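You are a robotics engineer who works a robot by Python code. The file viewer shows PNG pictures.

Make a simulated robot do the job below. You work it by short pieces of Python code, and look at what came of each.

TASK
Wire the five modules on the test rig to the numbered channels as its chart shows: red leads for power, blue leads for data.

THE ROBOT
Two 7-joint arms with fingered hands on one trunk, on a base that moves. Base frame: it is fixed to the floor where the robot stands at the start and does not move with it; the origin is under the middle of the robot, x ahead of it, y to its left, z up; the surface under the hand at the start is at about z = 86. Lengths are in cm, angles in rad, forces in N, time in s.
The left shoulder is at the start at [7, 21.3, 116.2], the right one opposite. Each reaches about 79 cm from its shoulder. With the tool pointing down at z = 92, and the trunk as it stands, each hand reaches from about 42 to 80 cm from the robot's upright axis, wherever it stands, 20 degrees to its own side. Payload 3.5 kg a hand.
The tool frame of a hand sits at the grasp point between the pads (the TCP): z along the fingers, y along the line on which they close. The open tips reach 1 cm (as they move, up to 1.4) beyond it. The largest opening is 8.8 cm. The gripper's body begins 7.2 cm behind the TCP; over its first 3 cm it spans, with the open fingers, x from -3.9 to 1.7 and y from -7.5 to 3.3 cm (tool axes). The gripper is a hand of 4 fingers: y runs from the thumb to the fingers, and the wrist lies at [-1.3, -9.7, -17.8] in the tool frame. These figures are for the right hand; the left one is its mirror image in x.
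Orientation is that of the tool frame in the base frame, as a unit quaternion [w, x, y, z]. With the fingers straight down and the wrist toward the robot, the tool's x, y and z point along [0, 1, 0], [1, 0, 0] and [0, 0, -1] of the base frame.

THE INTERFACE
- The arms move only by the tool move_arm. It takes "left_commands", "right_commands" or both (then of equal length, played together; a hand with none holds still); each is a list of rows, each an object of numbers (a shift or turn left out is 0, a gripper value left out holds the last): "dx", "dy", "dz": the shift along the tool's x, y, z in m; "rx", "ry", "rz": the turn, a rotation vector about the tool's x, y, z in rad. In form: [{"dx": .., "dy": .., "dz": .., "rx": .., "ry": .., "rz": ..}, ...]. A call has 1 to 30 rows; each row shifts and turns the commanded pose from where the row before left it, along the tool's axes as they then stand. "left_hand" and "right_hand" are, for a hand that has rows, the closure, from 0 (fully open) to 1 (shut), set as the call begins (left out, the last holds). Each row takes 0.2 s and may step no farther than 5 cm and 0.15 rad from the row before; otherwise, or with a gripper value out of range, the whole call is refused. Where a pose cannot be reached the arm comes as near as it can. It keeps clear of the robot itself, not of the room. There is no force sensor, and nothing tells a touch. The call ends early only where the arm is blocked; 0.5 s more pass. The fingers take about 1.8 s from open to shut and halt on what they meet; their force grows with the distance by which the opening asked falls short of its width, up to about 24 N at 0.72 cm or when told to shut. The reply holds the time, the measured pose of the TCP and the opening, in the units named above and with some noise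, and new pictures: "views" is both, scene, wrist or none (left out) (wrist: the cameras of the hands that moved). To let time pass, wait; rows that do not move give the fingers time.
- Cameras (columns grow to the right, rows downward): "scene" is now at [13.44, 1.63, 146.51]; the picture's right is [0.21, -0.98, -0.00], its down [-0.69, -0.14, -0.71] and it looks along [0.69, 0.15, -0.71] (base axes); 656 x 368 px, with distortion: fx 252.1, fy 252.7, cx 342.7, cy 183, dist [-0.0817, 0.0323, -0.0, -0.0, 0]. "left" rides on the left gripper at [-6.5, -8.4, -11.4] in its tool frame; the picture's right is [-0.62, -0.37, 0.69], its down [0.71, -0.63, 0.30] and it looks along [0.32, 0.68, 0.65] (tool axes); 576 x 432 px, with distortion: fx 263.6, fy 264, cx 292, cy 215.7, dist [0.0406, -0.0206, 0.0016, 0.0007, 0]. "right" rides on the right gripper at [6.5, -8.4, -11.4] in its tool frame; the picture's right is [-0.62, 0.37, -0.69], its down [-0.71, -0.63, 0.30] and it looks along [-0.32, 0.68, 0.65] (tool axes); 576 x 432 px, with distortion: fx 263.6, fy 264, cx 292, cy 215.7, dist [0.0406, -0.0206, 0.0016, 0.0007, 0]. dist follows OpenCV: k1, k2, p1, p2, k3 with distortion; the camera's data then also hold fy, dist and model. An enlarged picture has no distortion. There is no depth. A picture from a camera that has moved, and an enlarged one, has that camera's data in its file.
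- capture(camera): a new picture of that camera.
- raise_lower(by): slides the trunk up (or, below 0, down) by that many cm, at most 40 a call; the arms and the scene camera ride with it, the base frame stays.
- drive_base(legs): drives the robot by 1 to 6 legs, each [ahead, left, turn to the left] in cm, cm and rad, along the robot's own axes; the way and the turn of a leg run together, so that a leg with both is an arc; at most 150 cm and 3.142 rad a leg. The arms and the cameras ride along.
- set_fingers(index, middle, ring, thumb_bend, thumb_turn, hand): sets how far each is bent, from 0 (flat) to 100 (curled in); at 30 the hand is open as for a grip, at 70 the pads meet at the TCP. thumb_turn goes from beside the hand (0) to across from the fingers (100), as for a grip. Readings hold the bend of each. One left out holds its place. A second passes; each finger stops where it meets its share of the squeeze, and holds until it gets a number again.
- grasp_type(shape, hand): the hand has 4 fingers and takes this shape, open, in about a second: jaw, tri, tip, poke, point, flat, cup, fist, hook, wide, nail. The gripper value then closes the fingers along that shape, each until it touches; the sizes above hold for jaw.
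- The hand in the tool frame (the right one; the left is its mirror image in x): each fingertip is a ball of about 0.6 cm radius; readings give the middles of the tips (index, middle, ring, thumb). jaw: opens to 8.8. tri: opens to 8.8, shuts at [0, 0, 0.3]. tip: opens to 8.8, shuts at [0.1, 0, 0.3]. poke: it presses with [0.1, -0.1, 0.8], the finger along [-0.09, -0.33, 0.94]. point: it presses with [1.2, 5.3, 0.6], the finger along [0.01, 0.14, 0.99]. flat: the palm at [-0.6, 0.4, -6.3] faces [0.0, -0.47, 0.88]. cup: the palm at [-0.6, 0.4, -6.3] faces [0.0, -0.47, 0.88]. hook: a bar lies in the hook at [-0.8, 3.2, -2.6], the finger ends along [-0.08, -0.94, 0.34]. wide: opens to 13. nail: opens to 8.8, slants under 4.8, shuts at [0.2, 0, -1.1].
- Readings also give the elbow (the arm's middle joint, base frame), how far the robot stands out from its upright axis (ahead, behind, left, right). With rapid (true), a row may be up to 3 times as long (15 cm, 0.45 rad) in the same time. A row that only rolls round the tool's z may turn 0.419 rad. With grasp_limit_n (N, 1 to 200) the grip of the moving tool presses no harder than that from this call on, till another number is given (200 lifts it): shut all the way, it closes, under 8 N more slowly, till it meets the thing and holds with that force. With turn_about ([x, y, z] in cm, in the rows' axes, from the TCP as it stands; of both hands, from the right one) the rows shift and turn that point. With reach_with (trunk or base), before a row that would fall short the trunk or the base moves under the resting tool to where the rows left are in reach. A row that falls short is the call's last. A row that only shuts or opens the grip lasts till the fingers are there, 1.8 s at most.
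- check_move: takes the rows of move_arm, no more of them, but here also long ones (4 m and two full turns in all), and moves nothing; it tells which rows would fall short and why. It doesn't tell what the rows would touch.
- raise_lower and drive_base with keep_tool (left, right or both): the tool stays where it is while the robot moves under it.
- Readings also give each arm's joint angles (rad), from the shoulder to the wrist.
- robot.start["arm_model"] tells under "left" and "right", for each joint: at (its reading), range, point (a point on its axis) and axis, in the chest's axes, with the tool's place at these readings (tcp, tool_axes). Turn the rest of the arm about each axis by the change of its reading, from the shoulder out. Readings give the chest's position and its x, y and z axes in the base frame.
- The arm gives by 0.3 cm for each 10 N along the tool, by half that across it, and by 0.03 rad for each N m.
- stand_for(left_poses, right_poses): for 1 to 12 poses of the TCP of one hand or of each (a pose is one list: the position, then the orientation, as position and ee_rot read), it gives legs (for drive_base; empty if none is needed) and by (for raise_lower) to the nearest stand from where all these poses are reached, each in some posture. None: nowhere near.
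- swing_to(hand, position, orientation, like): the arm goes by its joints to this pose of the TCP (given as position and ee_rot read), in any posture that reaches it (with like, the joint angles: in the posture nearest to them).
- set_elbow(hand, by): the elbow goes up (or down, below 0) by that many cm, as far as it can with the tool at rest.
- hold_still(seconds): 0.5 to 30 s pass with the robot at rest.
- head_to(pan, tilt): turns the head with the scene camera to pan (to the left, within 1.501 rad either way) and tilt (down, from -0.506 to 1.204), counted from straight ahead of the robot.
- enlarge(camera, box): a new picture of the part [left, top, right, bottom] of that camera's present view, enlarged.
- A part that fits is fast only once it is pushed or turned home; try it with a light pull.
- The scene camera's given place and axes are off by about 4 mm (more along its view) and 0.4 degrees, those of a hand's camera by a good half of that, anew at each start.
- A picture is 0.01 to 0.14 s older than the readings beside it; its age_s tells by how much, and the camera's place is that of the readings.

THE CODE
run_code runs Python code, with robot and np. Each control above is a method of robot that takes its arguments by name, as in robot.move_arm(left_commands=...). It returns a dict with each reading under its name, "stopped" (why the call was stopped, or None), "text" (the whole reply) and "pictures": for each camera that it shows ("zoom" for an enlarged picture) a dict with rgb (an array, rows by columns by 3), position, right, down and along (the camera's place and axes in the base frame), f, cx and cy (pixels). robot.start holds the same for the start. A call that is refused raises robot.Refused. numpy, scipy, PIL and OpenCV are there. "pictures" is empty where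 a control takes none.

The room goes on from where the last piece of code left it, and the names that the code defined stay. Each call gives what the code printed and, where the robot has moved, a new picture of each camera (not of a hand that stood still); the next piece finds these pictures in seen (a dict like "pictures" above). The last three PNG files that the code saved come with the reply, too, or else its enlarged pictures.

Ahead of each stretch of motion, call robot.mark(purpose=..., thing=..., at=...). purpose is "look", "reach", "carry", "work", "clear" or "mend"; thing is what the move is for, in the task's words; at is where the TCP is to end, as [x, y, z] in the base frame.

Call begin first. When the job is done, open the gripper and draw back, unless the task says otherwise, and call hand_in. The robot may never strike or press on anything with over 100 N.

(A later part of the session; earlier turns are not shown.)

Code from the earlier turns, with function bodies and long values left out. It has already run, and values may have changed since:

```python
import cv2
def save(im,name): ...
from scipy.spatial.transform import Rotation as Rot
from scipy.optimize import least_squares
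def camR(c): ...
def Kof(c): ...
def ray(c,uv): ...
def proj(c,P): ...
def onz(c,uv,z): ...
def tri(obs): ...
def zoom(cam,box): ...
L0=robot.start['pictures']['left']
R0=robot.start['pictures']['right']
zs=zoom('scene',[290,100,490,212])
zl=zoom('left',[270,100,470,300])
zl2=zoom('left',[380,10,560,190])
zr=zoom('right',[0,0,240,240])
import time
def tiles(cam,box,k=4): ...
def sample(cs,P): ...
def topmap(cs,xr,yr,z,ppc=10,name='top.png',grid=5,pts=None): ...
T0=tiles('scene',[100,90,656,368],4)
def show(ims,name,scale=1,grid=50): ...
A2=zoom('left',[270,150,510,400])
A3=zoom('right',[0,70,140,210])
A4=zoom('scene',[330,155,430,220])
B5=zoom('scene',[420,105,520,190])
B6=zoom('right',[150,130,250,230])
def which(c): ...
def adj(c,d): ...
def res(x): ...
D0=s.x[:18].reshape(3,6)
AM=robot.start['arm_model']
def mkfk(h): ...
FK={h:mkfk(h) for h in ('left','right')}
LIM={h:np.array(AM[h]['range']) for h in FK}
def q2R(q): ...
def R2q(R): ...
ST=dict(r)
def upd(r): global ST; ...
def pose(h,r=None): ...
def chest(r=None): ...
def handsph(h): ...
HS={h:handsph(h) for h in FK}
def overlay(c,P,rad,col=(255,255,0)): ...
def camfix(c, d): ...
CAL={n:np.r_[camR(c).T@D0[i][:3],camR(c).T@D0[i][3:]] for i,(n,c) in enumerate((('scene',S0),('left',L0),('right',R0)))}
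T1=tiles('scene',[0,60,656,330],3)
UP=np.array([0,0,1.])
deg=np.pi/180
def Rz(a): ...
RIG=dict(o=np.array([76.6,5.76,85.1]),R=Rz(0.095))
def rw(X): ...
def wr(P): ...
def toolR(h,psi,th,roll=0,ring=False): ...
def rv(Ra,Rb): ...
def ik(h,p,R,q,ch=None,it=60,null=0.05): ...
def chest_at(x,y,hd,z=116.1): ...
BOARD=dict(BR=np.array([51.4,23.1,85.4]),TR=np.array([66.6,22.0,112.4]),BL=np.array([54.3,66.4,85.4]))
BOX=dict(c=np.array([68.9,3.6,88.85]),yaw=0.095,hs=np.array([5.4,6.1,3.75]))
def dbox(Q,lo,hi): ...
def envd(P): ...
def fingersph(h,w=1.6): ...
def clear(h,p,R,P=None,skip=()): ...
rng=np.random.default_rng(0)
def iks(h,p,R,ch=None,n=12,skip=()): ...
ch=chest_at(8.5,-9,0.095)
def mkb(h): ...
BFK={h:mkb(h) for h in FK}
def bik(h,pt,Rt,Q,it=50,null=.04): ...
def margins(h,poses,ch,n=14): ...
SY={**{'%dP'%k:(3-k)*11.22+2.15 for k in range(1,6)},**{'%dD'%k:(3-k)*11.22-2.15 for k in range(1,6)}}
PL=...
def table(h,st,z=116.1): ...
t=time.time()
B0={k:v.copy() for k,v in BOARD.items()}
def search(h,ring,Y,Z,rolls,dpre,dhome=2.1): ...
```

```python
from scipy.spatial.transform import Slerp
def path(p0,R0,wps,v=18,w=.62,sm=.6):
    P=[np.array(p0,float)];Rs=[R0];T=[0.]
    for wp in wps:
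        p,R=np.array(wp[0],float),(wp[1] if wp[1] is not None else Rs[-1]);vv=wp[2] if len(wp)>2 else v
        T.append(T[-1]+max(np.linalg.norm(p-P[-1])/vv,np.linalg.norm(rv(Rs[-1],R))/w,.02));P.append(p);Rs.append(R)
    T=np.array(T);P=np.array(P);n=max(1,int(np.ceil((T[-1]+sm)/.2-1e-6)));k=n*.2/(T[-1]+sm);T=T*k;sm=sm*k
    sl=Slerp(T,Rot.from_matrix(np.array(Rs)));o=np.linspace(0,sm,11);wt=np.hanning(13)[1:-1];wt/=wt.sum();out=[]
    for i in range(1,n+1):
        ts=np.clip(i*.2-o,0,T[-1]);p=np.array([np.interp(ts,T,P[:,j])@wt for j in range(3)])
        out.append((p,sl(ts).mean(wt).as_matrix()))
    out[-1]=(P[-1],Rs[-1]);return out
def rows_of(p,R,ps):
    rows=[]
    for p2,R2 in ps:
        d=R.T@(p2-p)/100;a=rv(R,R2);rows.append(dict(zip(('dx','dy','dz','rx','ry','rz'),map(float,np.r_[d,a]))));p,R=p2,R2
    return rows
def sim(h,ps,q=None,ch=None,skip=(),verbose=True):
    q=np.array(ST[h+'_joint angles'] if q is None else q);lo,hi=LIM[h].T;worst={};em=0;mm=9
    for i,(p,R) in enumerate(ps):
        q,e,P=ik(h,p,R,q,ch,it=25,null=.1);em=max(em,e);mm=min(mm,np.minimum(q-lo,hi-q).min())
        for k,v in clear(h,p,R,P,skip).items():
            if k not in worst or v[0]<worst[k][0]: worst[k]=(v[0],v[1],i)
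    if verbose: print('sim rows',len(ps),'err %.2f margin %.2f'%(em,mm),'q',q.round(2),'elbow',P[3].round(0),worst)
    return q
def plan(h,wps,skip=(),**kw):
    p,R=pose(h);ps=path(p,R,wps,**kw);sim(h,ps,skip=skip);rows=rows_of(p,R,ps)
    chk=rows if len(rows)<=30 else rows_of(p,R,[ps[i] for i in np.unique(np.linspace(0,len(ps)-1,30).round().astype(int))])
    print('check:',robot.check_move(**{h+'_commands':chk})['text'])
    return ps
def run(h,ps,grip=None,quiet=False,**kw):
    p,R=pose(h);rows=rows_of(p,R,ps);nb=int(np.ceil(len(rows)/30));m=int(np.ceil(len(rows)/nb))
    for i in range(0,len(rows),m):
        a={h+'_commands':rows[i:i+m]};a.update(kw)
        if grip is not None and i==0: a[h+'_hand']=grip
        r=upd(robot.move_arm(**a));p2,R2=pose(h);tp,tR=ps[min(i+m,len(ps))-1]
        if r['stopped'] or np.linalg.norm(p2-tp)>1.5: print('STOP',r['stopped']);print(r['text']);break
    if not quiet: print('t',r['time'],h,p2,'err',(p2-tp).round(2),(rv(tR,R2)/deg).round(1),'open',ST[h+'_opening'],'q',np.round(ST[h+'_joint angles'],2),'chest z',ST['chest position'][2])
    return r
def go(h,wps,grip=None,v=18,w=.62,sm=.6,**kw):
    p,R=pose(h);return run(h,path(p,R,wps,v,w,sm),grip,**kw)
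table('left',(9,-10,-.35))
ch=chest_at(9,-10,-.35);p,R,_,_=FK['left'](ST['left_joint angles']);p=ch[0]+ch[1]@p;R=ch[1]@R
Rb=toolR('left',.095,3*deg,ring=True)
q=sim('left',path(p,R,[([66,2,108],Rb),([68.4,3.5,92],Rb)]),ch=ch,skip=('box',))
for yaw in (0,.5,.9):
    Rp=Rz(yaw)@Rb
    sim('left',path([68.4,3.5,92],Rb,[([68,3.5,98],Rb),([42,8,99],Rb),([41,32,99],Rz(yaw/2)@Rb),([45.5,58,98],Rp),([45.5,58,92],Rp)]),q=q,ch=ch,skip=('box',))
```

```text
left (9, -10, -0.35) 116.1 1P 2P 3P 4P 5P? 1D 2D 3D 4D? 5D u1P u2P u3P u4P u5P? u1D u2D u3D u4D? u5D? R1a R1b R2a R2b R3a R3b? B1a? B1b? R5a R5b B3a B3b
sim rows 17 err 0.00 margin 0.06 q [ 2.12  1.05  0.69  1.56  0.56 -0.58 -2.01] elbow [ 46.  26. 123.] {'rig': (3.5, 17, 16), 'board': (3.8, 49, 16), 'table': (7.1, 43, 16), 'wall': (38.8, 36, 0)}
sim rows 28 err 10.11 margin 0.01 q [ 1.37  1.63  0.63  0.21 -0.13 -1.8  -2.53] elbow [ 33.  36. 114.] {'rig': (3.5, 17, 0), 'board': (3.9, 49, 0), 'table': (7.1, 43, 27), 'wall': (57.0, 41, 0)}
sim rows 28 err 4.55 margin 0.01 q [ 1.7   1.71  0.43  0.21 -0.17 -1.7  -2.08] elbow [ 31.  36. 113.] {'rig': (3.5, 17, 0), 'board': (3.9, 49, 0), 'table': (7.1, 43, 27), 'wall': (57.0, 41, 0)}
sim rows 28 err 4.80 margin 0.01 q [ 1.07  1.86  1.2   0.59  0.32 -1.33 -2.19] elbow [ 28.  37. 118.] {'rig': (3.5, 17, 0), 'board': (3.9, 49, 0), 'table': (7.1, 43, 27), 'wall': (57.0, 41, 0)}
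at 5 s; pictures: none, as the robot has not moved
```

```python
for st in [(8,-3,-.35),(8,-3,-.25),(8,0,-.35)]:
    table('left',st)
    ch=chest_at(*st);p,R,_,_=FK['left'](ST['left_joint angles']);p=ch[0]+ch[1]@p;R=ch[1]@R
    q=sim('left',path(p,R,[([66,2,108],Rb),([68.4,3.5,92],Rb)]),ch=ch,skip=('box',))
    for yaw in (.5,.9,1.4):
        Rp=Rz(yaw)@Rb
        sim('left',path([68.4,3.5,92],Rb,[([68,3.5,98],Rb),([46,10,99],Rb),([41,32,99],Rz(yaw/2)@Rb),([44.5,58,98],Rp),([44.5,58,92],Rp)]),q=q,ch=ch,skip=('box',))
```

```text
left (8, -3, -0.35) 116.1 1P 2P 3P 1D 2D 3D 4D? u1P u2P u3P u1D u2D u3D u4D? R1a R1b R2a R2b R3a R3b B3b?
sim rows 17 err 0.00 margin 0.06 q [ 2.04  0.88  0.74  1.53  0.45 -0.52 -1.84] elbow [ 47.  29. 123.] {'rig': (3.5, 17, 16), 'board': (3.1, 49, 16), 'table': (7.1, 43, 16), 'wall': (45.8, 36, 0)}
sim rows 27 err 0.70 margin 0.01 q [ 0.74  1.99  1.43  0.99  0.24 -1.31 -2.39] elbow [ 26.  44. 123.] {'rig': (3.5, 17, 0), 'board': (3.2, 49, 0), 'table': (7.1, 43, 26), 'wall': (57.0, 41, 0)}
sim rows 27 err 1.40 margin 0.01 q [ 1.06  2.14  1.46  1.2   0.57 -0.93 -2.29] elbow [ 20.  44. 122.] {'rig': (3.5, 17, 0), 'board': (3.2, 49, 0), 'table': (7.1, 43, 26), 'wall': (57.0, 41, 0)}
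sim rows 27 err 2.67 margin 0.01 q [ 1.37  2.31  1.51  1.48  0.75 -0.41 -1.96] elbow [ 14.  43. 120.] {'rig': (3.5, 17, 0), 'board': (3.2, 49, 0), 'table': (7.1, 43, 26), 'wall': (57.0, 41, 0)}
left (8, -3, -0.25) 116.1 1P 2P 3P 4P? 1D 2D 3D? 4D u1P u2P u3P u4P? u1D u2D u3D? u4D? R1a R1b R2a R2b R3a R3b
sim rows 18 err 0.00 margin 0.06 q [ 1.98  0.7   0.76  1.43  0.38 -0.58 -1.79] elbow [ 47.  28. 124.] {'rig': (3.5, 17, 17), 'board': (3.2, 49, 17), 'table': (7.1, 43, 17), 'wall': (49.7, 36, 0)}
sim rows 27 err 0.01 margin 0.02 q [ 0.5   1.93  1.73  1.04  0.26 -1.26 -2.37] elbow [ 24.  45. 123.] {'rig': (3.5, 17, 0), 'board': (3.3, 49, 0), 'table': (7.1, 43, 26), 'wall': (57.0, 41, 0)}
sim rows 27 err 0.01 margin 0.03 q [ 0.99  2.04  1.61  1.24  0.64 -0.87 -2.29] elbow [ 18.  45. 122.] {'rig': (3.5, 17, 0), 'board': (3.3, 49, 0), 'table': (7.1, 43, 26), 'wall': (57.0, 41, 0)}
sim rows 27 err 0.67 margin 0.01 q [ 1.37  2.19  1.56  1.51  0.77 -0.35 -1.92] elbow [ 13.  45. 119.] {'rig': (3.5, 17, 0), 'board': (3.3, 49, 0), 'table': (7.1, 43, 26), 'wall': (57.0, 41, 0)}
left (8, 0, -0.35) 116.1 1P 2P 3P 4P? 1D 2D 3D? 4D u1P u2P u3P u4P? u1D u2D u3D? R1a R1b R2a R2b R3a R3b
sim rows 17 err 0.00 margin 0.06 q [ 2.01  0.81  0.76  1.52  0.42 -0.5  -1.77] elbow [ 48.  30. 124.] {'rig': (3.5, 17, 16), 'board': (2.7, 49, 16), 'table': (7.1, 43, 16), 'wall': (48.8, 36, 0)}
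sim rows 27 err 2.68 margin 0.01 q [ 0.77  2.08  1.5   1.2   0.38 -1.18 -2.46] elbow [ 24.  46. 124.] {'rig': (3.5, 17, 0), 'board': (2.9, 49, 0), 'table': (7.1, 43, 26), 'wall': (57.0, 41, 0)}
sim rows 27 err 3.89 margin 0.01 q [ 1.13  2.22  1.5   1.38  0.65 -0.81 -2.29] elbow [ 18.  47. 122.] {'rig': (3.5, 17, 0), 'board': (2.9, 49, 0), 'table': (7.1, 43, 26), 'wall': (57.0, 41, 0)}
sim rows 27 err 5.63 margin 0.01 q [ 1.42  2.37  1.52  1.63  0.79 -0.31 -1.92] elbow [ 12.  46. 119.] {'rig': (3.5, 17, 0), 'board': (2.9, 49, 0), 'table': (7.1, 43, 26), 'wall': (57.0, 41, 0)}
at 5 s; pictures: none, as the robot has not moved
```

```python
for st in [(7,-3,-.15),(7,-6,-.15),(6,-3,-.2)]:
    table('left',st)
    ch=chest_at(*st);p,R,_,_=FK['left'](ST['left_joint angles']);p=ch[0]+ch[1]@p;R=ch[1]@R
    q=sim('left',path(p,R,[([66,2,108],Rb),([68.4,3.5,92],Rb)]),ch=ch,skip=('box',))
    for yaw in (0,.4):
        Rp=Rz(yaw)@Rb
        sim('left',path([68.4,3.5,92],Rb,[([68,3.5,98],Rb),([47,9,99],Rb),([44,20,99],Rb),([44,38,99],Rz(yaw/2)@Rb),([45,56,98],Rp),([45,56,92],Rp)]),q=q,ch=ch,skip=('box',))
```

```text
left (7, -3, -0.15) 116.1 1P 2P 3P? 4P? 1D 2D 3D? u1P u2P u4P? u1D u2D u3D? R1a R1b R2a R2b R3a R3b B1a? B1b?
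sim rows 19 err 0.00 margin 0.06 q [ 1.9   0.5   0.77  1.24  0.31 -0.68 -1.75] elbow [ 45.  26. 123.] {'rig': (3.5, 17, 18), 'board': (3.5, 49, 18), 'table': (7.1, 43, 18), 'wall': (53.7, 36, 0)}
sim rows 26 err 2.83 margin 0.01 q [-0.56  1.87  2.53  0.84 -0.4  -1.53 -2.15] elbow [ 27.  45. 121.] {'rig': (3.5, 17, 0), 'board': (3.6, 49, 0), 'table': (7.1, 43, 25), 'wall': (57.0, 41, 0)}
sim rows 26 err 0.61 margin 0.01 q [-0.02  1.92  2.2   1.11  0.05 -1.23 -2.21] elbow [ 23.  45. 124.] {'rig': (3.5, 17, 0), 'board': (3.6, 49, 0), 'table': (7.1, 43, 25), 'wall': (57.0, 41, 0)}
left (7, -6, -0.15) 116.1 1P 2P 3P 4P 1D 2D 3D? u1P u2P u3P? u4P? u1D u2D R1a R1b R2a R2b R3a R3b B1b?
sim rows 19 err 0.00 margin 0.06 q [ 1.92  0.56  0.75  1.25  0.31 -0.71 -1.79] elbow [ 44.  24. 123.] {'rig': (3.5, 17, 18), 'board': (3.8, 49, 18), 'table': (7.1, 43, 18), 'wall': (50.7, 36, 0)}
sim rows 26 err 14.56 margin 0.01 q [-0.82  1.83  2.56  0.6  -0.15 -1.69 -2.38] elbow [ 28.  42. 119.] {'rig': (3.5, 17, 0), 'board': (3.9, 49, 0), 'table': (7.1, 43, 25), 'wall': (57.0, 41, 0)}
sim rows 26 err 1.02 margin 0.01 q [-0.23  1.82  2.29  0.84 -0.34 -1.37 -1.92] elbow [ 25.  43. 121.] {'rig': (3.5, 17, 0), 'board': (3.9, 49, 0), 'table': (7.1, 43, 25), 'wall': (57.0, 41, 0)}
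left (6, -3, -0.2) 116.1 1P 2P 3P? 4P 1D 2D 3D? u1P u2P u3P? u4P? u1D u2D u3D? R1a R1b R2a R2b R3a R3b B1a? B1b?
sim rows 18 err 0.00 margin 0.06 q [ 1.92  0.56  0.75  1.24  0.31 -0.68 -1.76] elbow [ 45.  26. 123.] {'rig': (3.5, 17, 17), 'board': (3.6, 49, 17), 'table': (7.1, 43, 17), 'wall': (51.8, 36, 0)}
sim rows 26 err 1.12 margin 0.01 q [-0.45  1.82  2.43  0.78 -0.41 -1.56 -2.14] elbow [ 27.  44. 120.] {'rig': (3.5, 17, 0), 'board': (3.6, 49, 0), 'table': (7.1, 43, 25), 'wall': (57.0, 41, 0)}
sim rows 26 err 0.27 margin 0.01 q [ 0.11  1.9   2.08  1.07  0.1  -1.25 -2.26] elbow [ 24.  45. 124.] {'rig': (3.5, 17, 0), 'board': (3.6, 49, 0), 'table': (7.1, 43, 25), 'wall': (57.0, 41, 0)}
at 5 s; pictures: none, as the robot has not moved
```

```python
for st,z in [((7,-3,-.2),122),((7,-3,-.2),126),((7,-3,-.2),110)]:
    table('left',st,z)
    ch=chest_at(*st,z);p,R,_,_=FK['left'](ST['left_joint angles']);p=ch[0]+ch[1]@p;R=ch[1]@R
    q=sim('left',path(p,R,[([66,2,108],Rb),([68.4,3.5,92],Rb)]),ch=ch,skip=('box',))
    for yaw in (.4,.9,1.47):
        Rp=Rz(yaw)@Rb
        sim('left',path([68.4,3.5,92],Rb,[([68,3.5,97],Rb),([47,9,97],Rb),([44,20,97],Rb),([44,38,97],Rz(yaw/3)@Rb),([45,56,97],Rp),([45,56,92],Rp)]),q=q,ch=ch,skip=('box',))
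```

```text
left (7, -3, -0.2) 122 1P 2P 3P 4P 1D 2D 3D u1P u2P u3P? u1D u2D R1a R1b R2a R2b R3a R3b B1a? B1b
sim rows 18 err 0.00 margin 0.06 q [ 1.79  0.56  0.74  1.24  0.24 -0.6  -1.78] elbow [ 46.  25. 126.] {'rig': (3.5, 17, 17), 'board': (3.2, 49, 17), 'table': (7.1, 43, 17), 'wall': (51.7, 36, 0)}
sim rows 25 err 0.01 margin 0.10 q [ 0.13  1.78  2.02  1.02  0.11 -1.19 -2.34] elbow [ 25.  46. 126.] {'rig': (3.5, 17, 0), 'board': (3.3, 49, 0), 'table': (7.1, 43, 24), 'wall': (57.0, 41, 0)}
sim rows 25 err 0.01 margin 0.15 q [ 1.34  1.9   1.4   1.24  0.74 -0.68 -2.38] elbow [ 17.  47. 123.] {'rig': (3.5, 17, 0), 'board': (3.3, 49, 0), 'table': (7.1, 43, 24), 'wall': (57.0, 41, 0)}
sim rows 28 err 0.01 margin 0.18 q [ 1.59  2.09  1.31  1.58  0.7  -0.14 -1.87] elbow [ 12.  46. 121.] {'rig': (3.5, 17, 0), 'board': (3.3, 49, 0), 'table': (7.1, 43, 27), 'wall': (57.0, 41, 0)}
left (7, -3, -0.2) 126 1P 2P 3P 1D 2D 3D u1P u2P u3P? u4P u1D u2D u3D? R1a R1b R2a R2b R3a R3b B1a B1b?
sim rows 19 err 0.00 margin 0.06 q [ 1.69  0.53  0.74  1.17  0.18 -0.58 -1.8 ] elbow [ 47.  25. 127.] {'rig': (3.5, 17, 18), 'board': (3.2, 49, 18), 'table': (7.1, 43, 18), 'wall': (51.7, 36, 0)}
sim rows 25 err 0.00 margin 0.04 q [-0.07  1.68  2.14  0.93 -0.04 -1.18 -2.26] elbow [ 26.  46. 127.] {'rig': (3.5, 17, 0), 'board': (3.3, 49, 0), 'table': (7.1, 43, 24), 'wall': (57.0, 41, 0)}
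sim rows 25 err 0.01 margin 0.24 q [ 1.49  1.85  1.14  1.19  0.62 -0.68 -2.37] elbow [ 18.  47. 125.] {'rig': (3.5, 17, 0), 'board': (3.3, 49, 0), 'table': (7.1, 43, 24), 'wall': (57.0, 41, 0)}
sim rows 28 err 0.01 margin 0.24 q [ 1.68  2.06  1.12  1.52  0.59 -0.13 -1.9 ] elbow [ 12.  46. 123.] {'rig': (3.5, 17, 0), 'board': (3.3, 49, 0), 'table': (7.1, 43, 27), 'wall': (57.0, 41, 0)}
left (7, -3, -0.2) 110 1P 2P 3P? 1D 2D 3D? 4D? u1P u2P u3P? u1D u2D u3D? R1a R1b? R2a R2b R3a R3b
sim rows 18 err 0.00 margin 0.06 q [ 2.07  0.59  0.77  1.32  0.41 -0.72 -1.73] elbow [ 44.  27. 120.] {'rig': (3.5, 17, 17), 'board': (3.7, 49, 17), 'table': (7.1, 43, 17), 'wall': (51.7, 36, 0)}
sim rows 25 err 2.59 margin 0.01 q [ 0.19  2.04  2.06  1.13  0.17 -1.33 -2.25] elbow [ 23.  44. 121.] {'rig': (3.5, 17, 0), 'board': (3.8, 49, 0), 'table': (7.1, 43, 24), 'wall': (57.0, 41, 0)}
sim rows 25 err 1.69 margin 0.01 q [ 0.78  2.08  1.95  1.35  0.71 -0.85 -2.18] elbow [ 16.  45. 119.] {'rig': (3.5, 17, 0), 'board': (3.8, 49, 0), 'table': (7.1, 43, 24), 'wall': (57.0, 41, 0)}
sim rows 28 err 1.07 margin 0.01 q [ 1.19  2.16  1.85  1.65  0.86 -0.29 -1.71] elbow [ 11.  45. 116.] {'rig': (3.5, 17, 0), 'board': (3.8, 49, 0), 'table': (7.1, 43, 27), 'wall': (57.0, 41, 0)}
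at 5 s; pictures: none, as the robot has not moved
```

```python
robot.mark(purpose='reach',thing='the black box in front of channel 3',at=[68.4,3.5,95])
r=upd(robot.drive_base(legs=[[7.2,-2.0,-0.2]]))
print(r['stopped'],r['robot x, y, heading'],r['chest position'],r['chest axes'],r['stands out'])
r=upd(robot.raise_lower(by=6))
r=upd(robot.grasp_type(shape='wide',hand='left'))
print(r['text'])
ps=plan('left',[([65.5,2.5,110],Rb),([68.4,3.5,97],Rb)],skip=('box',))
```

```text
None [7.31, -2.89, -0.204] [7.41, -2.89, 116.21] [[0.9798, -0.1998, -0.0037], [0.1998, 0.9798, 0.0012], [0.0034, -0.0019, 1.0]] [58.0, 26.5, 28.7, 35.1]
time: 9.3
left_position: [58.06, -0.69, 141.0]
left_ee_rot: [-0.001, 0.775, 0.632, 0.0]
left_opening: 12.84
left_shape: wide
left_bend: [13.0, 16.0, 15.0, 0.0, 100.0]
left_fingertips: [[-0.5, 6.99, -1.13], [0.91, 6.94, -1.03], [2.25, 6.81, -1.28], [0.11, -6.99, -1.15]]
left_joint angles: [2.904, 0.065, 0.693, 1.129, 1.138, -0.953, -0.609]
left_elbow: [27.17, 15.02, 150.34]
right_position: [53.39, -37.35, 147.31]
right_ee_rot: [-0.002, 0.775, 0.633, 0.0]
right_opening: 8.54
right_shape: tip
right_bend: [31.0, 93.0, 95.0, 33.0, 97.0]
right_fingertips: [[0.0, 4.82, 0.16], [-0.79, -0.3, -3.98], [-2.14, -0.5, -4.66], [-0.02, -5.05, 0.11]]
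right_joint angles: [2.768, 0.127, -0.171, 0.627, -0.801, -1.459, 0.6]
right_elbow: [21.95, -31.67, 148.3]
trunk travel left (down, up): [-78.5, 5.5]
robot x, y, heading: [7.29, -2.88, -0.204]
stands out: [57.9, 26.5, 28.7, 35.0]
chest position: [7.29, -2.9, 122.11]
chest axes: [[0.9799, -0.1997, -0.0026], [0.1997, 0.9799, 0.0005], [0.0025, -0.0011, 1.0]]
head pan, tilt: [0.099, 0.852]
sim rows 17 err 0.00 margin 0.08 q [ 1.91  0.58  0.76  1.29  0.32 -0.64 -1.77] elbow [ 45.  26. 129.] {'rig': (3.7, 17, 16), 'board': (5.3, 0, 16), 'table': (12.1, 43, 16), 'wall': (51.4, 36, 0)}
check: every row is in reach
left fingertips at the last pose, as now bent (base frame): [[68.4, -3.4, 98.2], [69.8, -3.2, 98.1], [71.2, -3.0, 98.4], [67.6, 10.6, 98.3]]
at 9 s; pictures: scene, right, left
```

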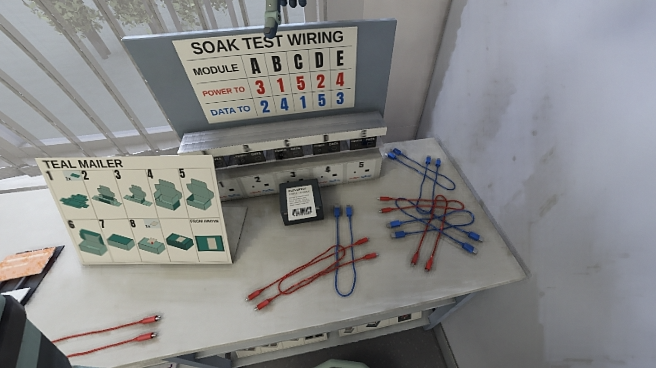

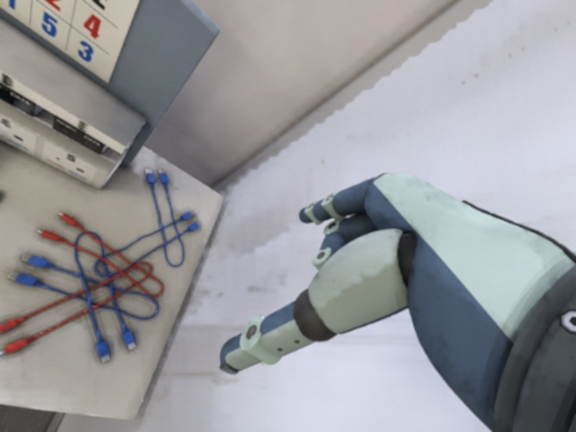

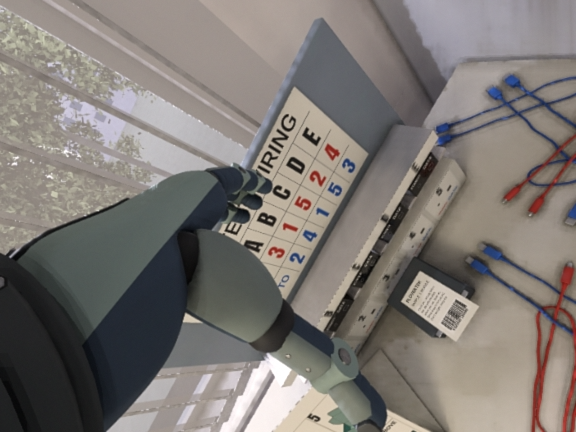

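```python
def fx(c,name): return camfix(c,CAL[name])
def zf(cam,box): return fx(zoom(cam,box),cam)
def look(cam,P,k=5):
    c=fx(robot.capture(camera=cam)['pictures'][cam],cam);u=proj(c,P).mean(0)
    W,H=(656,368) if cam=='scene' else (576,432);w,h=W/k,H/k
    l=min(max(u[0]-w/2,0),W-w);t=min(max(u[1]-h/2,0),H-h)
    return zf(cam,[l,t,l+w,t+h])
def dots(c,P,col=(0,255,0),im=None,r=2):
    im=np.ascontiguousarray(c['rgb']).copy() if im is None else im
    for u in proj(c,P):
        if np.all(np.abs(u)<1e4): cv2.circle(im,(int(round(u[0]*16)),int(round(u[1]*16))),r*16,col,1,cv2.LINE_AA,4)
    return im
SOCK={}
for k,y in SY.items():
    SOCK[k]=np.array([0,y,5.0]);SOCK['ABCDE'[int(k[0])-1]+k[1]]=np.array([0,y,16.8])
VIEWS=[]
for cam in ('scene','left','right'):
    VIEWS.append((cam,dict(ST),tiles(cam,{'scene':[205,130,390,205],'left':[325,145,465,350],'right':[0,85,150,190]}[cam],4)))
c=look('scene',[rw([0,-5,10])],3.5)
show([dots(c,[rw(v) for v in SOCK.values()])],'c.png',scale=1.5,grid=0)
run('left',ps)
c1=look('scene',[[68.4,3.5,94]],4);c2=fx(robot.capture(camera='left')['pictures']['left'],'left')
show([c1],'a.png',scale=2,grid=50);show([c2],'b.png',scale=2)
```

```text
t 13.8 left [68.37  3.56 97.03] err [-0.03  0.06  0.03] [ 0.1  0.1 -0.1] open 12.89 q [ 1.98  0.55  0.6   1.34  0.14 -0.64 -1.65] chest z 122.22
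at 14 s; pictures: scene, left, c.png, a.png, b.png
```

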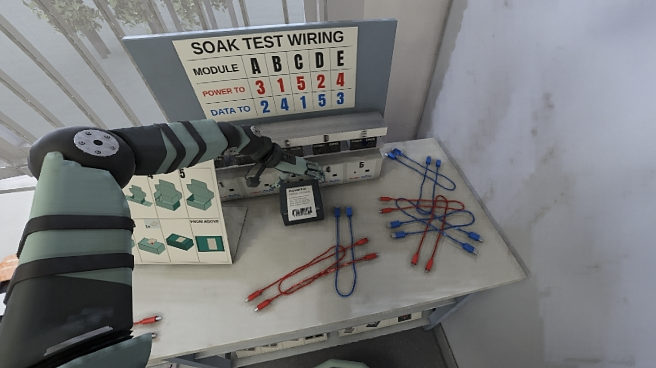

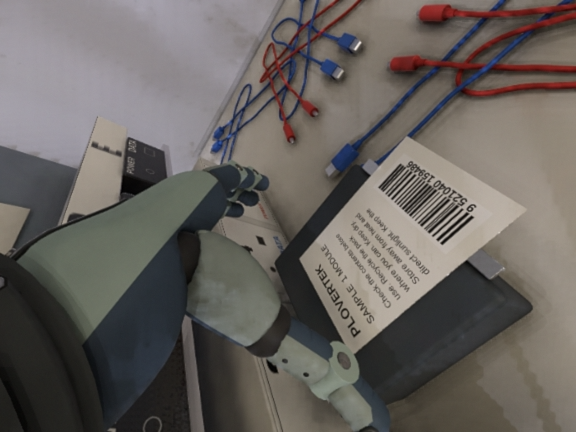

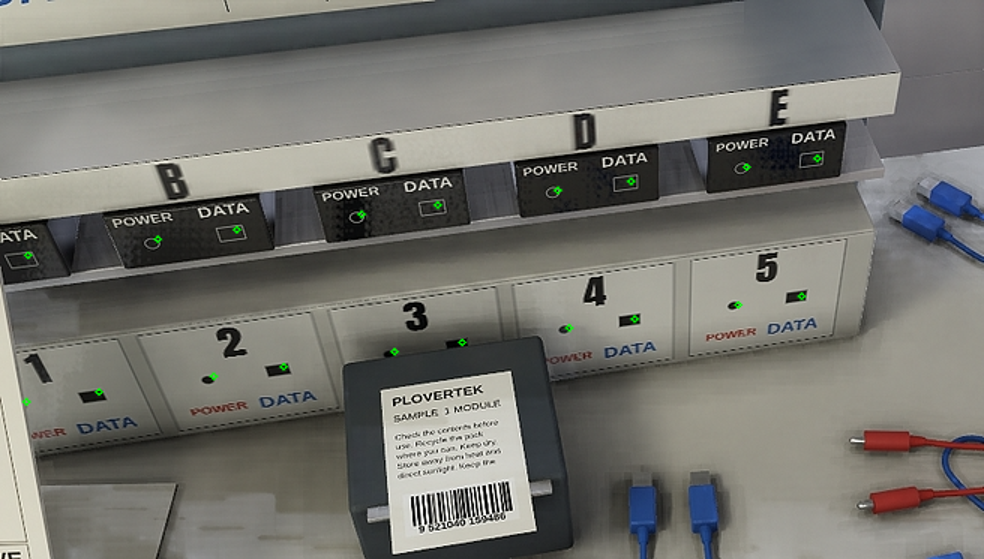

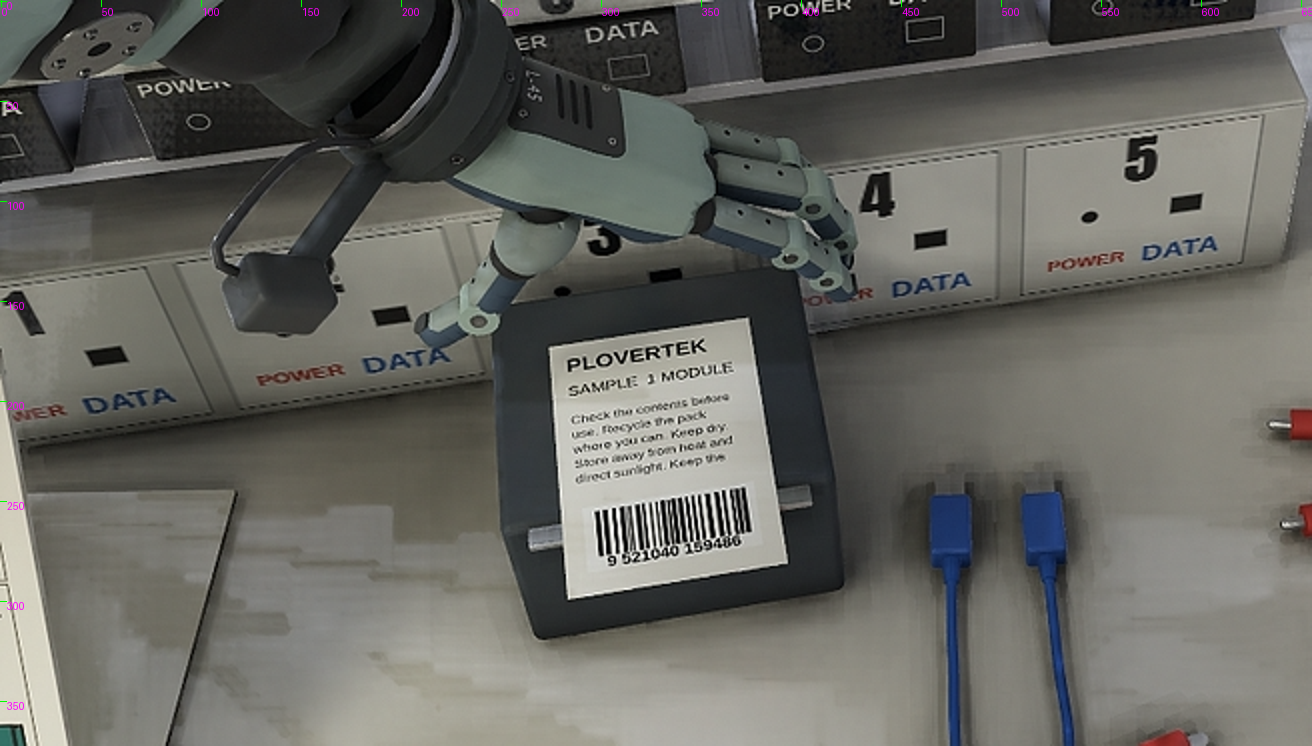

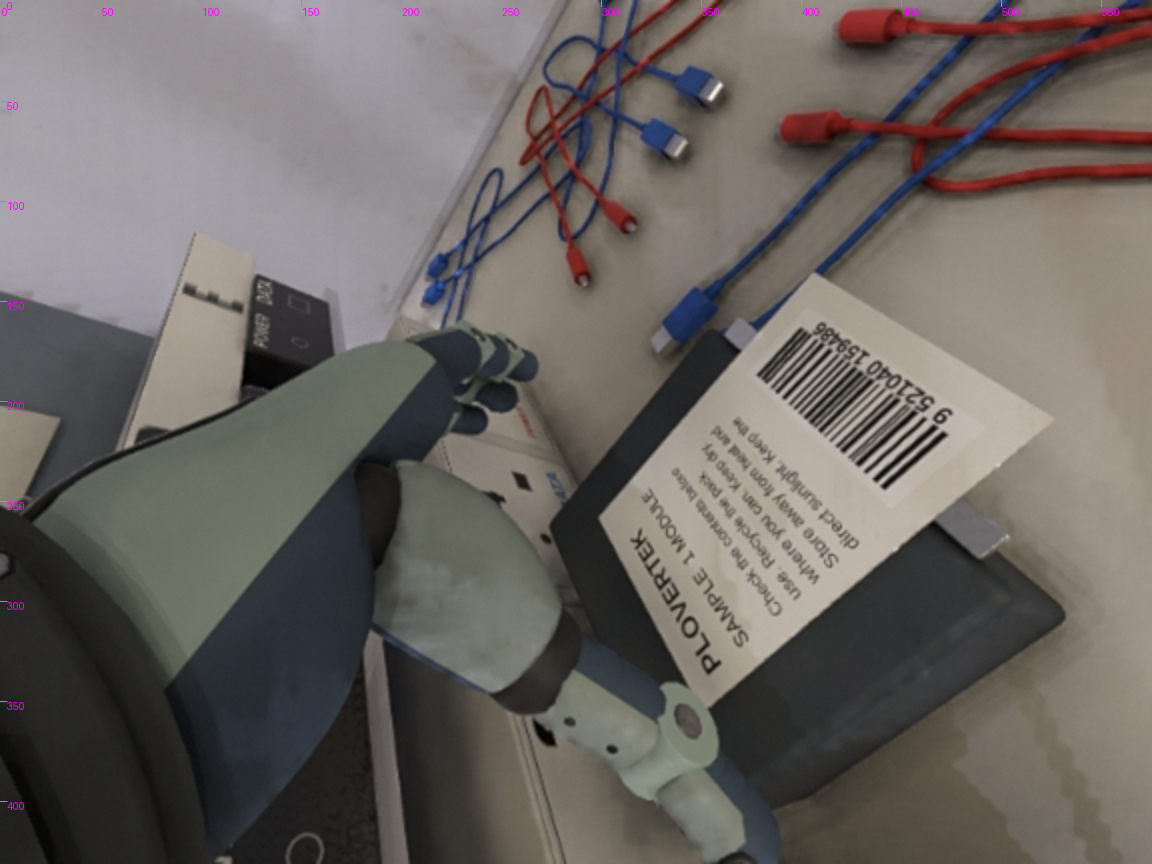

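```python
def boxlines(c,im,cen,R,hs,col=(0,255,0)):
    V=np.array([[i,j,k] for i in(-1,1) for j in(-1,1) for k in(-1,1)])
    for a in range(8):
        for b in range(a):
            if np.abs(V[a]-V[b]).sum()==2:
                u=proj(c,np.linspace(cen+R@(V[a]*hs),cen+R@(V[b]*hs),8));cv2.polylines(im,[(u*16).astype(np.int32)],False,col,1,cv2.LINE_AA,4)
    return im
o={'TR':[(adj(A4,D0[0]),(375,126)),(c2,(299,259)),(c1,(375,159))],'TL':[(adj(A4,D0[0]),(231,116)),(c2,(355,352)),(c1,(275,173))],'BR':[(adj(A4,D0[0]),(378,291)),(c2,(407,136)),(c1,(394,281))],'BL':[(adj(A4,D0[0]),(219,279)),(c2,(527,209)),(c1,(284,300))]}
for k in o: print(k,*tri(o[k]))
p,R=pose('left');tips=np.array(ST['left_fingertips'])@R.T+p
show([dots(c2,tips,(255,0,0),boxlines(c2,c2['rgb'].copy(),BOX['c'],Rz(BOX['yaw']),BOX['hs']))],'a.png',scale=2,grid=0)
show([dots(c1,tips,(255,0,0),boxlines(c1,c1['rgb'].copy(),BOX['c'],Rz(BOX['yaw']),BOX['hs']))],'b.png',scale=2,grid=0)
```

```text
TR [71.203  0.082 93.491] [0.11429605813711799, 0.0782904684596325, 0.14540746581117478]
TL [70.011  7.709 93.764] [0.09957887663592255, 0.11015096614889051, 0.07755674659362174]
BR [59.687 -1.084 93.51 ] [0.09771537662471494, 0.02304650179587574, 0.0780225597069198]
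BL [58.866  6.514 93.417] [0.1108349458028652, 0.02479762727672711, 0.08847293663475175]
at 14 s; pictures: a.png, b.png
```

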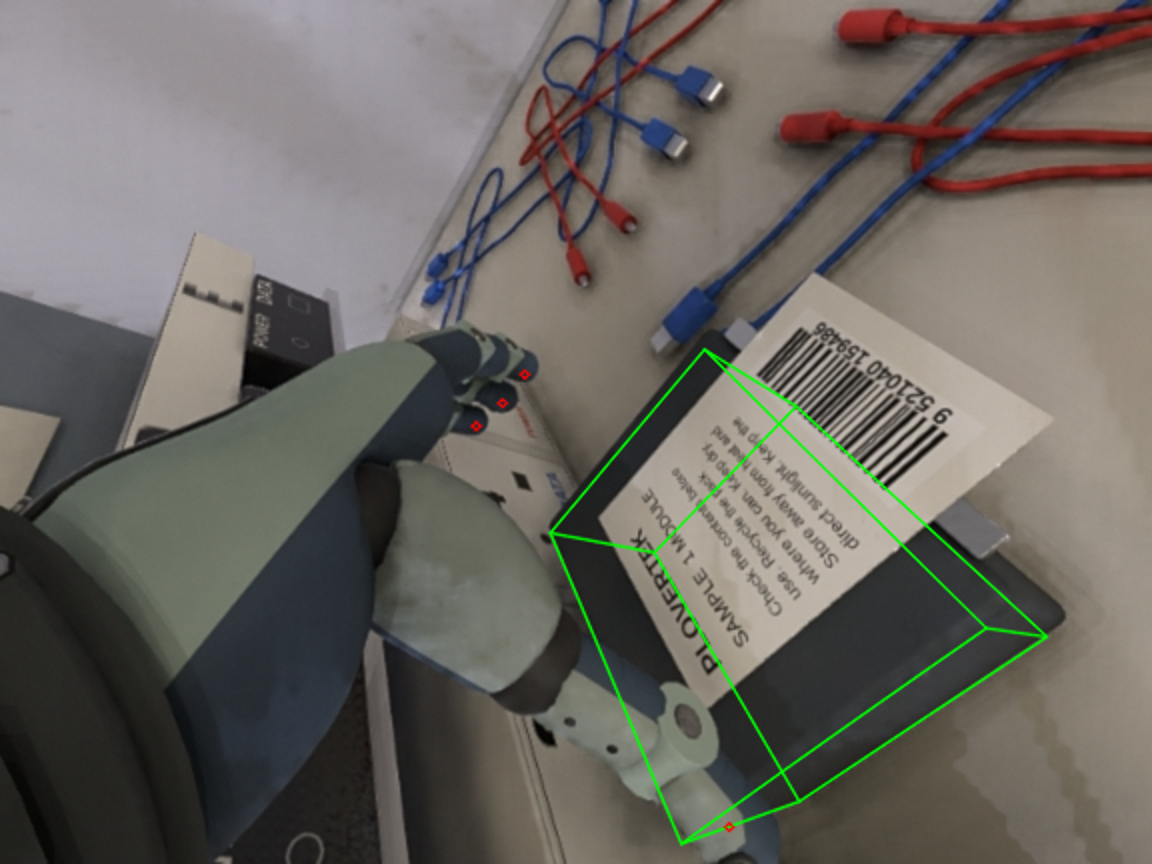

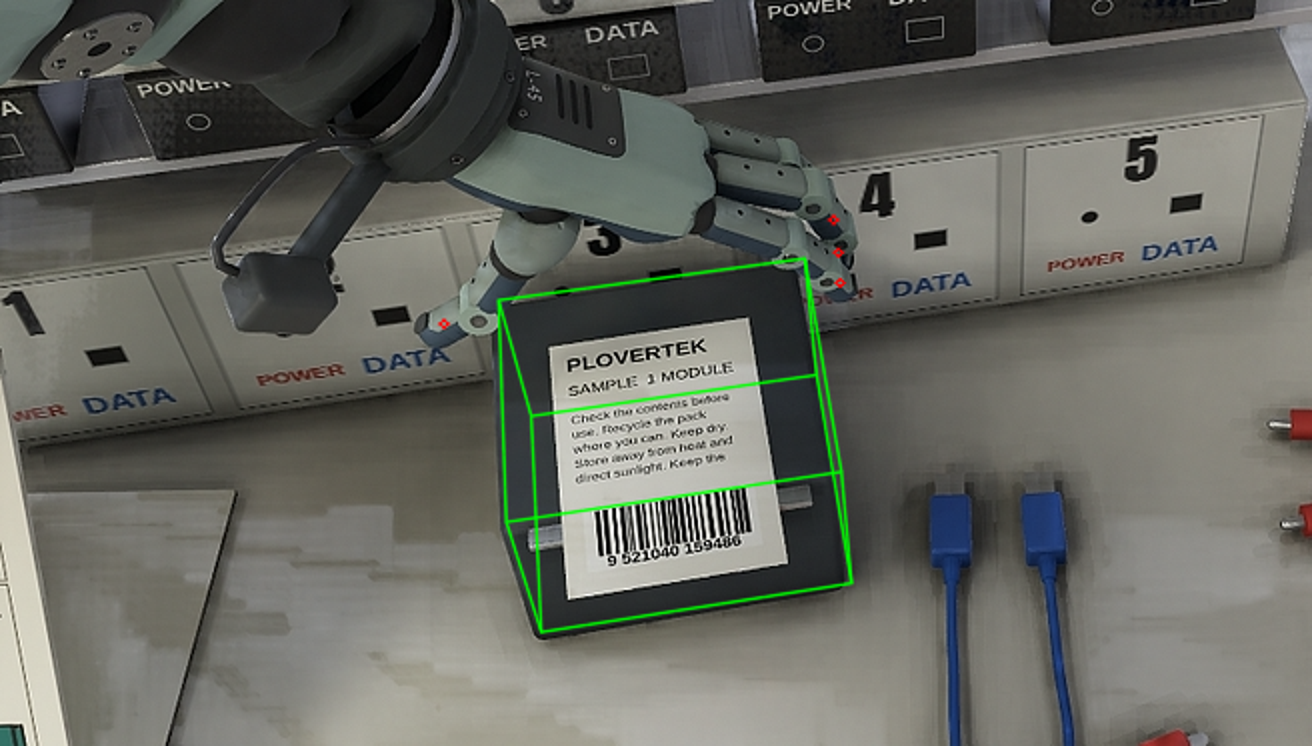

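```python
def camfix(c,d):
    c=c.get('raw',c);R=camR(c);c2=dict(c);c2['raw']=c;c2['position']=np.array(c['position'])+R@d[:3]
    c2['right'],c2['down'],c2['along']=(R@Rot.from_rotvec(d[3:]).as_matrix()).T
    return c2
VW=[('scene',T0+[zs,B5,A4,a_] if False else T0+[zs,B5,A4]),('left',[zl,zl2,A2,L0]),('right',[zr,A3,B6,R0]),('scene',T1)]+[(c,t) for c,_,t in VIEWS]
VW.append(('left',tiles('left',[100,110,540,432],3)));VW.append(('scene',tiles('scene',[205,130,390,225],6)))
def patch(cs,P,e1,e2,hw,ppc):
    g=np.arange(-int(hw*ppc),int(hw*ppc)+1)/ppc;U,V=np.meshgrid(g,g)
    return sample(cs,P+U[...,None]*e1+V[...,None]*e2)
def gray(im):
    g=im.astype(np.float32).mean(2);return g-cv2.GaussianBlur(g,(0,0),12)
def match(ref,im,ppc):
    r=cv2.matchTemplate(gray(im),gray(ref),cv2.TM_CCOEFF_NORMED);j,i=np.unravel_index(r.argmax(),r.shape)
    if not(0<i<r.shape[1]-1 and 0<j<r.shape[0]-1): return None,0
    di=.5*(r[j,i-1]-r[j,i+1])/(r[j,i-1]-2*r[j,i]+r[j,i+1]);dj=.5*(r[j-1,i]-r[j+1,i])/(r[j-1,i]-2*r[j,i]+r[j+1,i])
    return np.array([i+di-(r.shape[1]-1)/2,j+dj-(r.shape[0]-1)/2])/ppc,r.max()
eY=-RIG['R'][:,1];eZ=-UP
FEAT={}
for k in range(5):
    y=(2-k)*11.22
    for nm,dy,z in (('n',0,7.6),('P',2.15,5),('D',-2.15,5),('Pt',2.15,2.2),('Dt',-2.15,2.2),('uP',2.15,17.5),('uD',-2.15,17.5),('L',0,20.8)):
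        FEAT[nm+str(k+1)]=[rw([0,y+dy,z]),eY,eZ]
for i,(x,y) in enumerate([(69.5,6.5),(70,1.2),(60.3,5.8),(60.8,0),(65,3.5),(67.5,6),(68,1.5)]): FEAT['lab%d'%i]=[np.array([x,y,93.1]),eY,-RIG['R'][:,0]]
def collect(views,feats,ref=0,hw=1.3,sr=1.0,ppc=20,thr=.8):
    O=[]
    FV=[[camfix(c,CAL[n]) for c in cs] for n,cs in views]
    for k,(P,e1,e2) in feats.items():
        rp=patch(FV[ref],P,e1,e2,hw,ppc)
        if gray(rp).std()<6: continue
        oo=[]
        for vi,cs in enumerate(FV):
            d,s=match(rp,patch(cs,P,e1,e2,hw+sr,ppc),ppc)
            if s>thr:
                Q=P+d[0]*e1+d[1]*e2;q=(Q-cs[0]['position'])@camR(cs[0]);oo.append((k,vi,q/np.linalg.norm(q),s))
        if len(oo)>=3: O+=oo
    return O
def BA(views,O,feats,fixS=None):
    ks=sorted({o[0] for o in O});ki={k:i for i,k in enumerate(ks)};cams=['scene','left','right'];nv=len(views)
    C0=np.array([views[v][1][0].get('raw',views[v][1][0])['position'] for v in range(nv)]);R0_=np.array([camR(views[v][1][0].get('raw',views[v][1][0])) for v in range(nv)]);ci=np.array([cams.index(n) for n,_ in views])
    vi=np.array([o[1] for o in O]);pi=np.array([ki[o[0]] for o in O]);dr=np.array([o[2] for o in O])
    sg=np.array([[.4,.4,.6]+[.007]*3,[.25,.25,.35]+[.004]*3,[.25,.25,.35]+[.004]*3]);sv=np.array([.03]*3+[.0007]*3)
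    def res(x):
        D=x[:18].reshape(3,6);E=x[18:18+6*nv].reshape(nv,6);P=x[18+6*nv:].reshape(-1,3);d=D[ci]+E
        C=C0+np.einsum('vij,vj->vi',R0_,d[:,:3]);R=R0_@Rot.from_rotvec(d[:,3:]).as_matrix()
        q=np.einsum('oi,oij->oj',P[pi]-C[vi],R[vi]);L=np.linalg.norm(q,axis=1)[:,None]
        return np.r_[(D/sg).ravel(),(E/sv).ravel(),((q/L-dr)/(.0004+.01/L)).ravel()]
    x0=np.r_[np.concatenate([CAL[c] for c in cams]),np.zeros(6*nv),np.concatenate([feats[k][0] for k in ks])]
    s=least_squares(res,x0,loss='soft_l1',x_scale='jac',max_nfev=40)
    D=s.x[:18].reshape(3,6);cov=np.linalg.pinv(s.jac.T@s.jac)
    print('rms',np.sqrt(np.mean(res(s.x)[18+6*nv:]**2)),'obs per view',np.bincount(vi,minlength=nv));print(np.c_[D[:,:3],D[:,3:]/deg]);print('sd',np.sqrt(np.diag(cov))[:18].reshape(3,6)[:,:3])
    for c,d in zip(cams,D): CAL[c]=d
    for k,p in zip(ks,s.x[18+6*nv:].reshape(-1,3)): feats[k][0]=p
    return ks
for it in range(2):
    O=collect(VW,FEAT);ks=BA(VW,O,FEAT)
for k in ks: print(k,wr(FEAT[k][0]),end='; ')
```

```text
rms 0.10758041207680069 obs per view [34 25 23 30 32 33 10  2 27]
[[-0.434 -0.152  0.518  0.223 -0.089 -0.39 ]
 [-0.115  0.045  0.039 -0.035 -0.022  0.228]
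 [-0.316  0.003 -0.158 -0.062 -0.235  0.054]]
sd [[0.115 0.182 0.188]
 [0.166 0.102 0.173]
 [0.19  0.128 0.185]]
rms 0.10877300573804784 obs per view [34 25 23 31 31 31  9  6 26]
[[-0.474 -0.129  0.552  0.237 -0.084 -0.424]
 [-0.159  0.07   0.091 -0.049  0.022  0.204]
 [-0.328 -0.044 -0.128 -0.059 -0.264  0.028]]
sd [[0.108 0.182 0.19 ]
 [0.166 0.097 0.17 ]
 [0.193 0.12  0.185]]
D1 [-1.027 20.029  6.398]; D2 [-0.951  9.116  6.307]; D4 [ -0.802 -12.826   6.106]; D5 [ -0.734 -23.915   5.995]; Dt1 [-0.993 20.033  3.653]; Dt2 [-0.918  9.125  3.562]; Dt4 [ -0.773 -12.834   3.36 ]; Dt5 [ -0.702 -23.931   3.222]; L2 [-0.542 11.25  21.431]; L3 [-0.46   0.204 21.356]; L4 [ -0.396 -10.898  21.296]; L5 [ -0.33  -22.007  21.208]; P2 [-0.978 13.308  6.351]; P4 [-0.823 -8.6    6.135]; P5 [ -0.769 -19.623   6.06 ]; Pt2 [-0.936 13.32   3.578]; Pt5 [ -0.716 -19.646   3.286]; lab0 [-7.33   1.656  8.725]; lab1 [-7.691 -3.777  8.724]; lab2 [-16.373   1.835   8.627]; lab3 [-16.436  -3.911   8.64 ]; lab4 [-12.038  -0.867   8.714]; n2 [-0.922 11.22   8.798]; n3 [-0.861  0.257  8.739]; n4 [ -0.784 -10.737   8.647]; n5 [ -0.718 -21.817   8.53 ]; uD2 [-0.941  9.088 18.445]; uD3 [-0.862 -1.901 18.349]; uD4 [ -0.791 -12.917  18.276]; uD5 [ -0.721 -23.964  18.199]; uP2 [-0.966 13.292 18.479]; uP3 [-0.871  2.318 18.366]; uP4 [-0.809 -8.687 18.306]; uP5 [ -0.748 -19.727  18.233];
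at 14 s; pictures: 116_zoom.png, 117_zoom.png, 118_zoom.png
```

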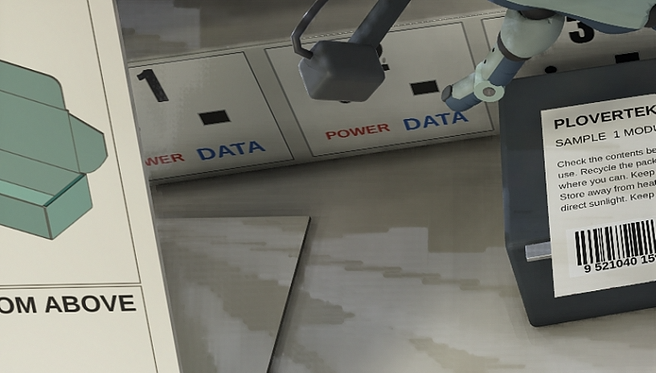

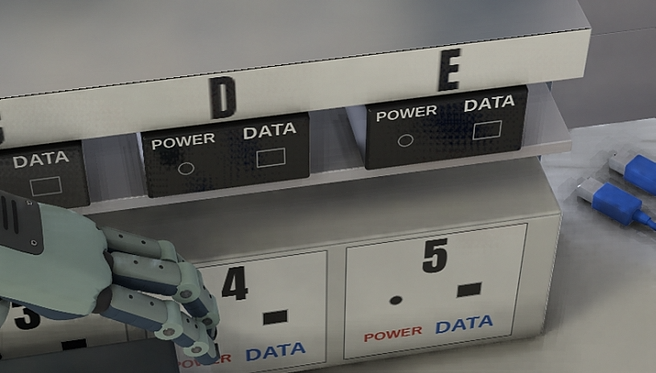

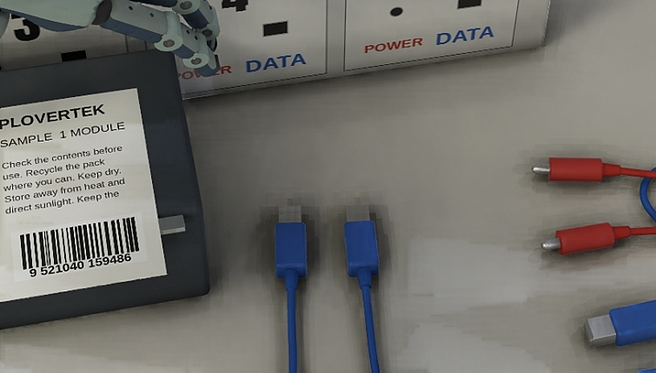

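```python
Pf=np.array([FEAT[k][0] for k in ks if k[0] in 'DPnu']);c_=Pf.mean(0);n_=np.linalg.svd(Pf-c_)[2][2];n_*=np.sign(n_[0]);print(n_,np.std((Pf-c_)@n_))
phi=np.arctan2(n_[1],n_[0]);print(phi)
Rn=Rz(phi);o=RIG['o']+Rn[:,0]*((c_-RIG['o'])@Rn[:,0]);o[2]=86.0
RIG.update(o=o,R=Rn);print(o)
def facemap(cs,Yr,Zr,ppc=20,X=0):
    Y=Yr[1]-np.arange(int((Yr[1]-Yr[0])*ppc))/ppc;Z=Zr[1]-np.arange(int((Zr[1]-Zr[0])*ppc))/ppc
    YY,ZZ=np.meshgrid(Y,Z);return sample(cs,rw(np.stack([np.full_like(YY,X),YY,ZZ],-1)))
def blob(im,dark=True):
    g=cv2.GaussianBlur(im.astype(np.float32).mean(2),(0,0),1);h,w=g.shape
    if dark: m=g<(g.min()+np.median(g))/2
    else: m=g>(np.percentile(g,99.5)+np.median(g))/2
    n,lab,st,ce=cv2.connectedComponentsWithStats(m.astype(np.uint8))
    c=[i for i in range(1,n) if st[i,4]>40 and st[i,0]>0 and st[i,1]>0 and st[i,0]+st[i,2]<w and st[i,1]+st[i,3]<h]
    if not c: return None
    i=max(c,key=lambda i:st[i,4])
    if dark: return ce[i],st[i,2:4]
    return st[i,:2]+(st[i,2:4]-1)/2,st[i,2:4]
for vi in (0,3,4,5):
    cs=[camfix(c,CAL[VW[vi][0]]) for c in VW[vi][1]];print(vi)
    for k in sorted(SOCK):
        y=SOCK[k][1]*.98+.2;z=5.1 if k[0].isdigit() else 17.2
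        b=blob(facemap(cs,(y-1.2,y+1.2),(z-1,z+1),40),k[0].isdigit())
        if b: print(k,'%.2f %.2f (%.2f x %.2f)'%(y+1.2-b[0][0]/40,z+1-b[0][1]/40,b[1][0]/40,b[1][1]/40),end='; ')
    print()
cs=[camfix(c,CAL['scene']) for c in VW[4][1]]
show([facemap(cs,(-32,32),(-2,25),20)],'a.png',grid=100)
```

```text
[0.995 0.101 0.   ] 0.015407009438801137
0.10156752488451024
[75.734  5.672 86.   ]
0
1D 20.15 5.21 (1.35 x 0.95); 2D 9.14 5.19 (1.35 x 0.95); 2P 13.34 5.20 (0.70 x 0.68); 3D -1.89 5.51 (1.27 x 0.20); 3P 2.33 5.45 (0.33 x 0.12); 4D -12.88 5.16 (1.35 x 0.97); 4P -8.68 5.16 (0.70 x 0.70); 5D -23.84 5.15 (1.35 x 0.97); 5P -19.68 5.14 (0.70 x 0.70); AD 20.06 16.97 (0.12 x 0.62); 
3
1D 20.17 5.23 (1.35 x 0.93); 2D 9.16 5.21 (1.32 x 0.95); 2P 13.37 5.23 (0.70 x 0.68); 3D -1.83 5.54 (1.25 x 0.20); 3P 2.35 5.42 (0.50 x 0.25); 4D -12.81 5.18 (1.35 x 0.95); 4P -8.62 5.19 (0.70 x 0.68); 5D -23.81 5.17 (1.35 x 0.95); 5P -19.61 5.16 (0.68 x 0.65); AP 24.04 17.91 (0.60 x 0.10); 
4
1D 20.12 5.32 (1.35 x 0.95); 2D 9.14 5.31 (1.32 x 0.95); 2P 13.33 5.32 (0.70 x 0.68); 3D -1.84 5.39 (1.30 x 0.68); 3P 2.34 5.31 (0.65 x 0.55); 4D -12.83 5.29 (1.32 x 0.95); 4P -8.63 5.30 (0.70 x 0.62); 5D -23.80 5.28 (1.35 x 0.95); 5P -19.62 5.27 (0.70 x 0.68); BP 13.33 16.76 (0.82 x 0.85); CD -2.37 17.16 (0.40 x 0.30); CP 2.32 16.75 (0.85 x 0.82); DP -8.66 16.76 (0.82 x 0.85); EP -19.63 16.76 (0.82 x 0.80); 
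5
1D 19.57 4.86 (0.25 x 0.45); 2D 9.13 5.11 (1.35 x 0.93); 2P 13.33 5.12 (0.68 x 0.68); 3D -2.05 5.38 (0.97 x 0.42); 3P 2.21 5.21 (0.65 x 0.88); 4D -12.89 5.09 (1.35 x 0.93); 4P -8.69 5.09 (0.68 x 0.65); 5D -23.91 5.07 (1.35 x 0.93); 5P -19.70 5.06 (0.70 x 0.65); AP 24.67 17.34 (0.62 x 1.40);
at 14 s; pictures: a.png
```

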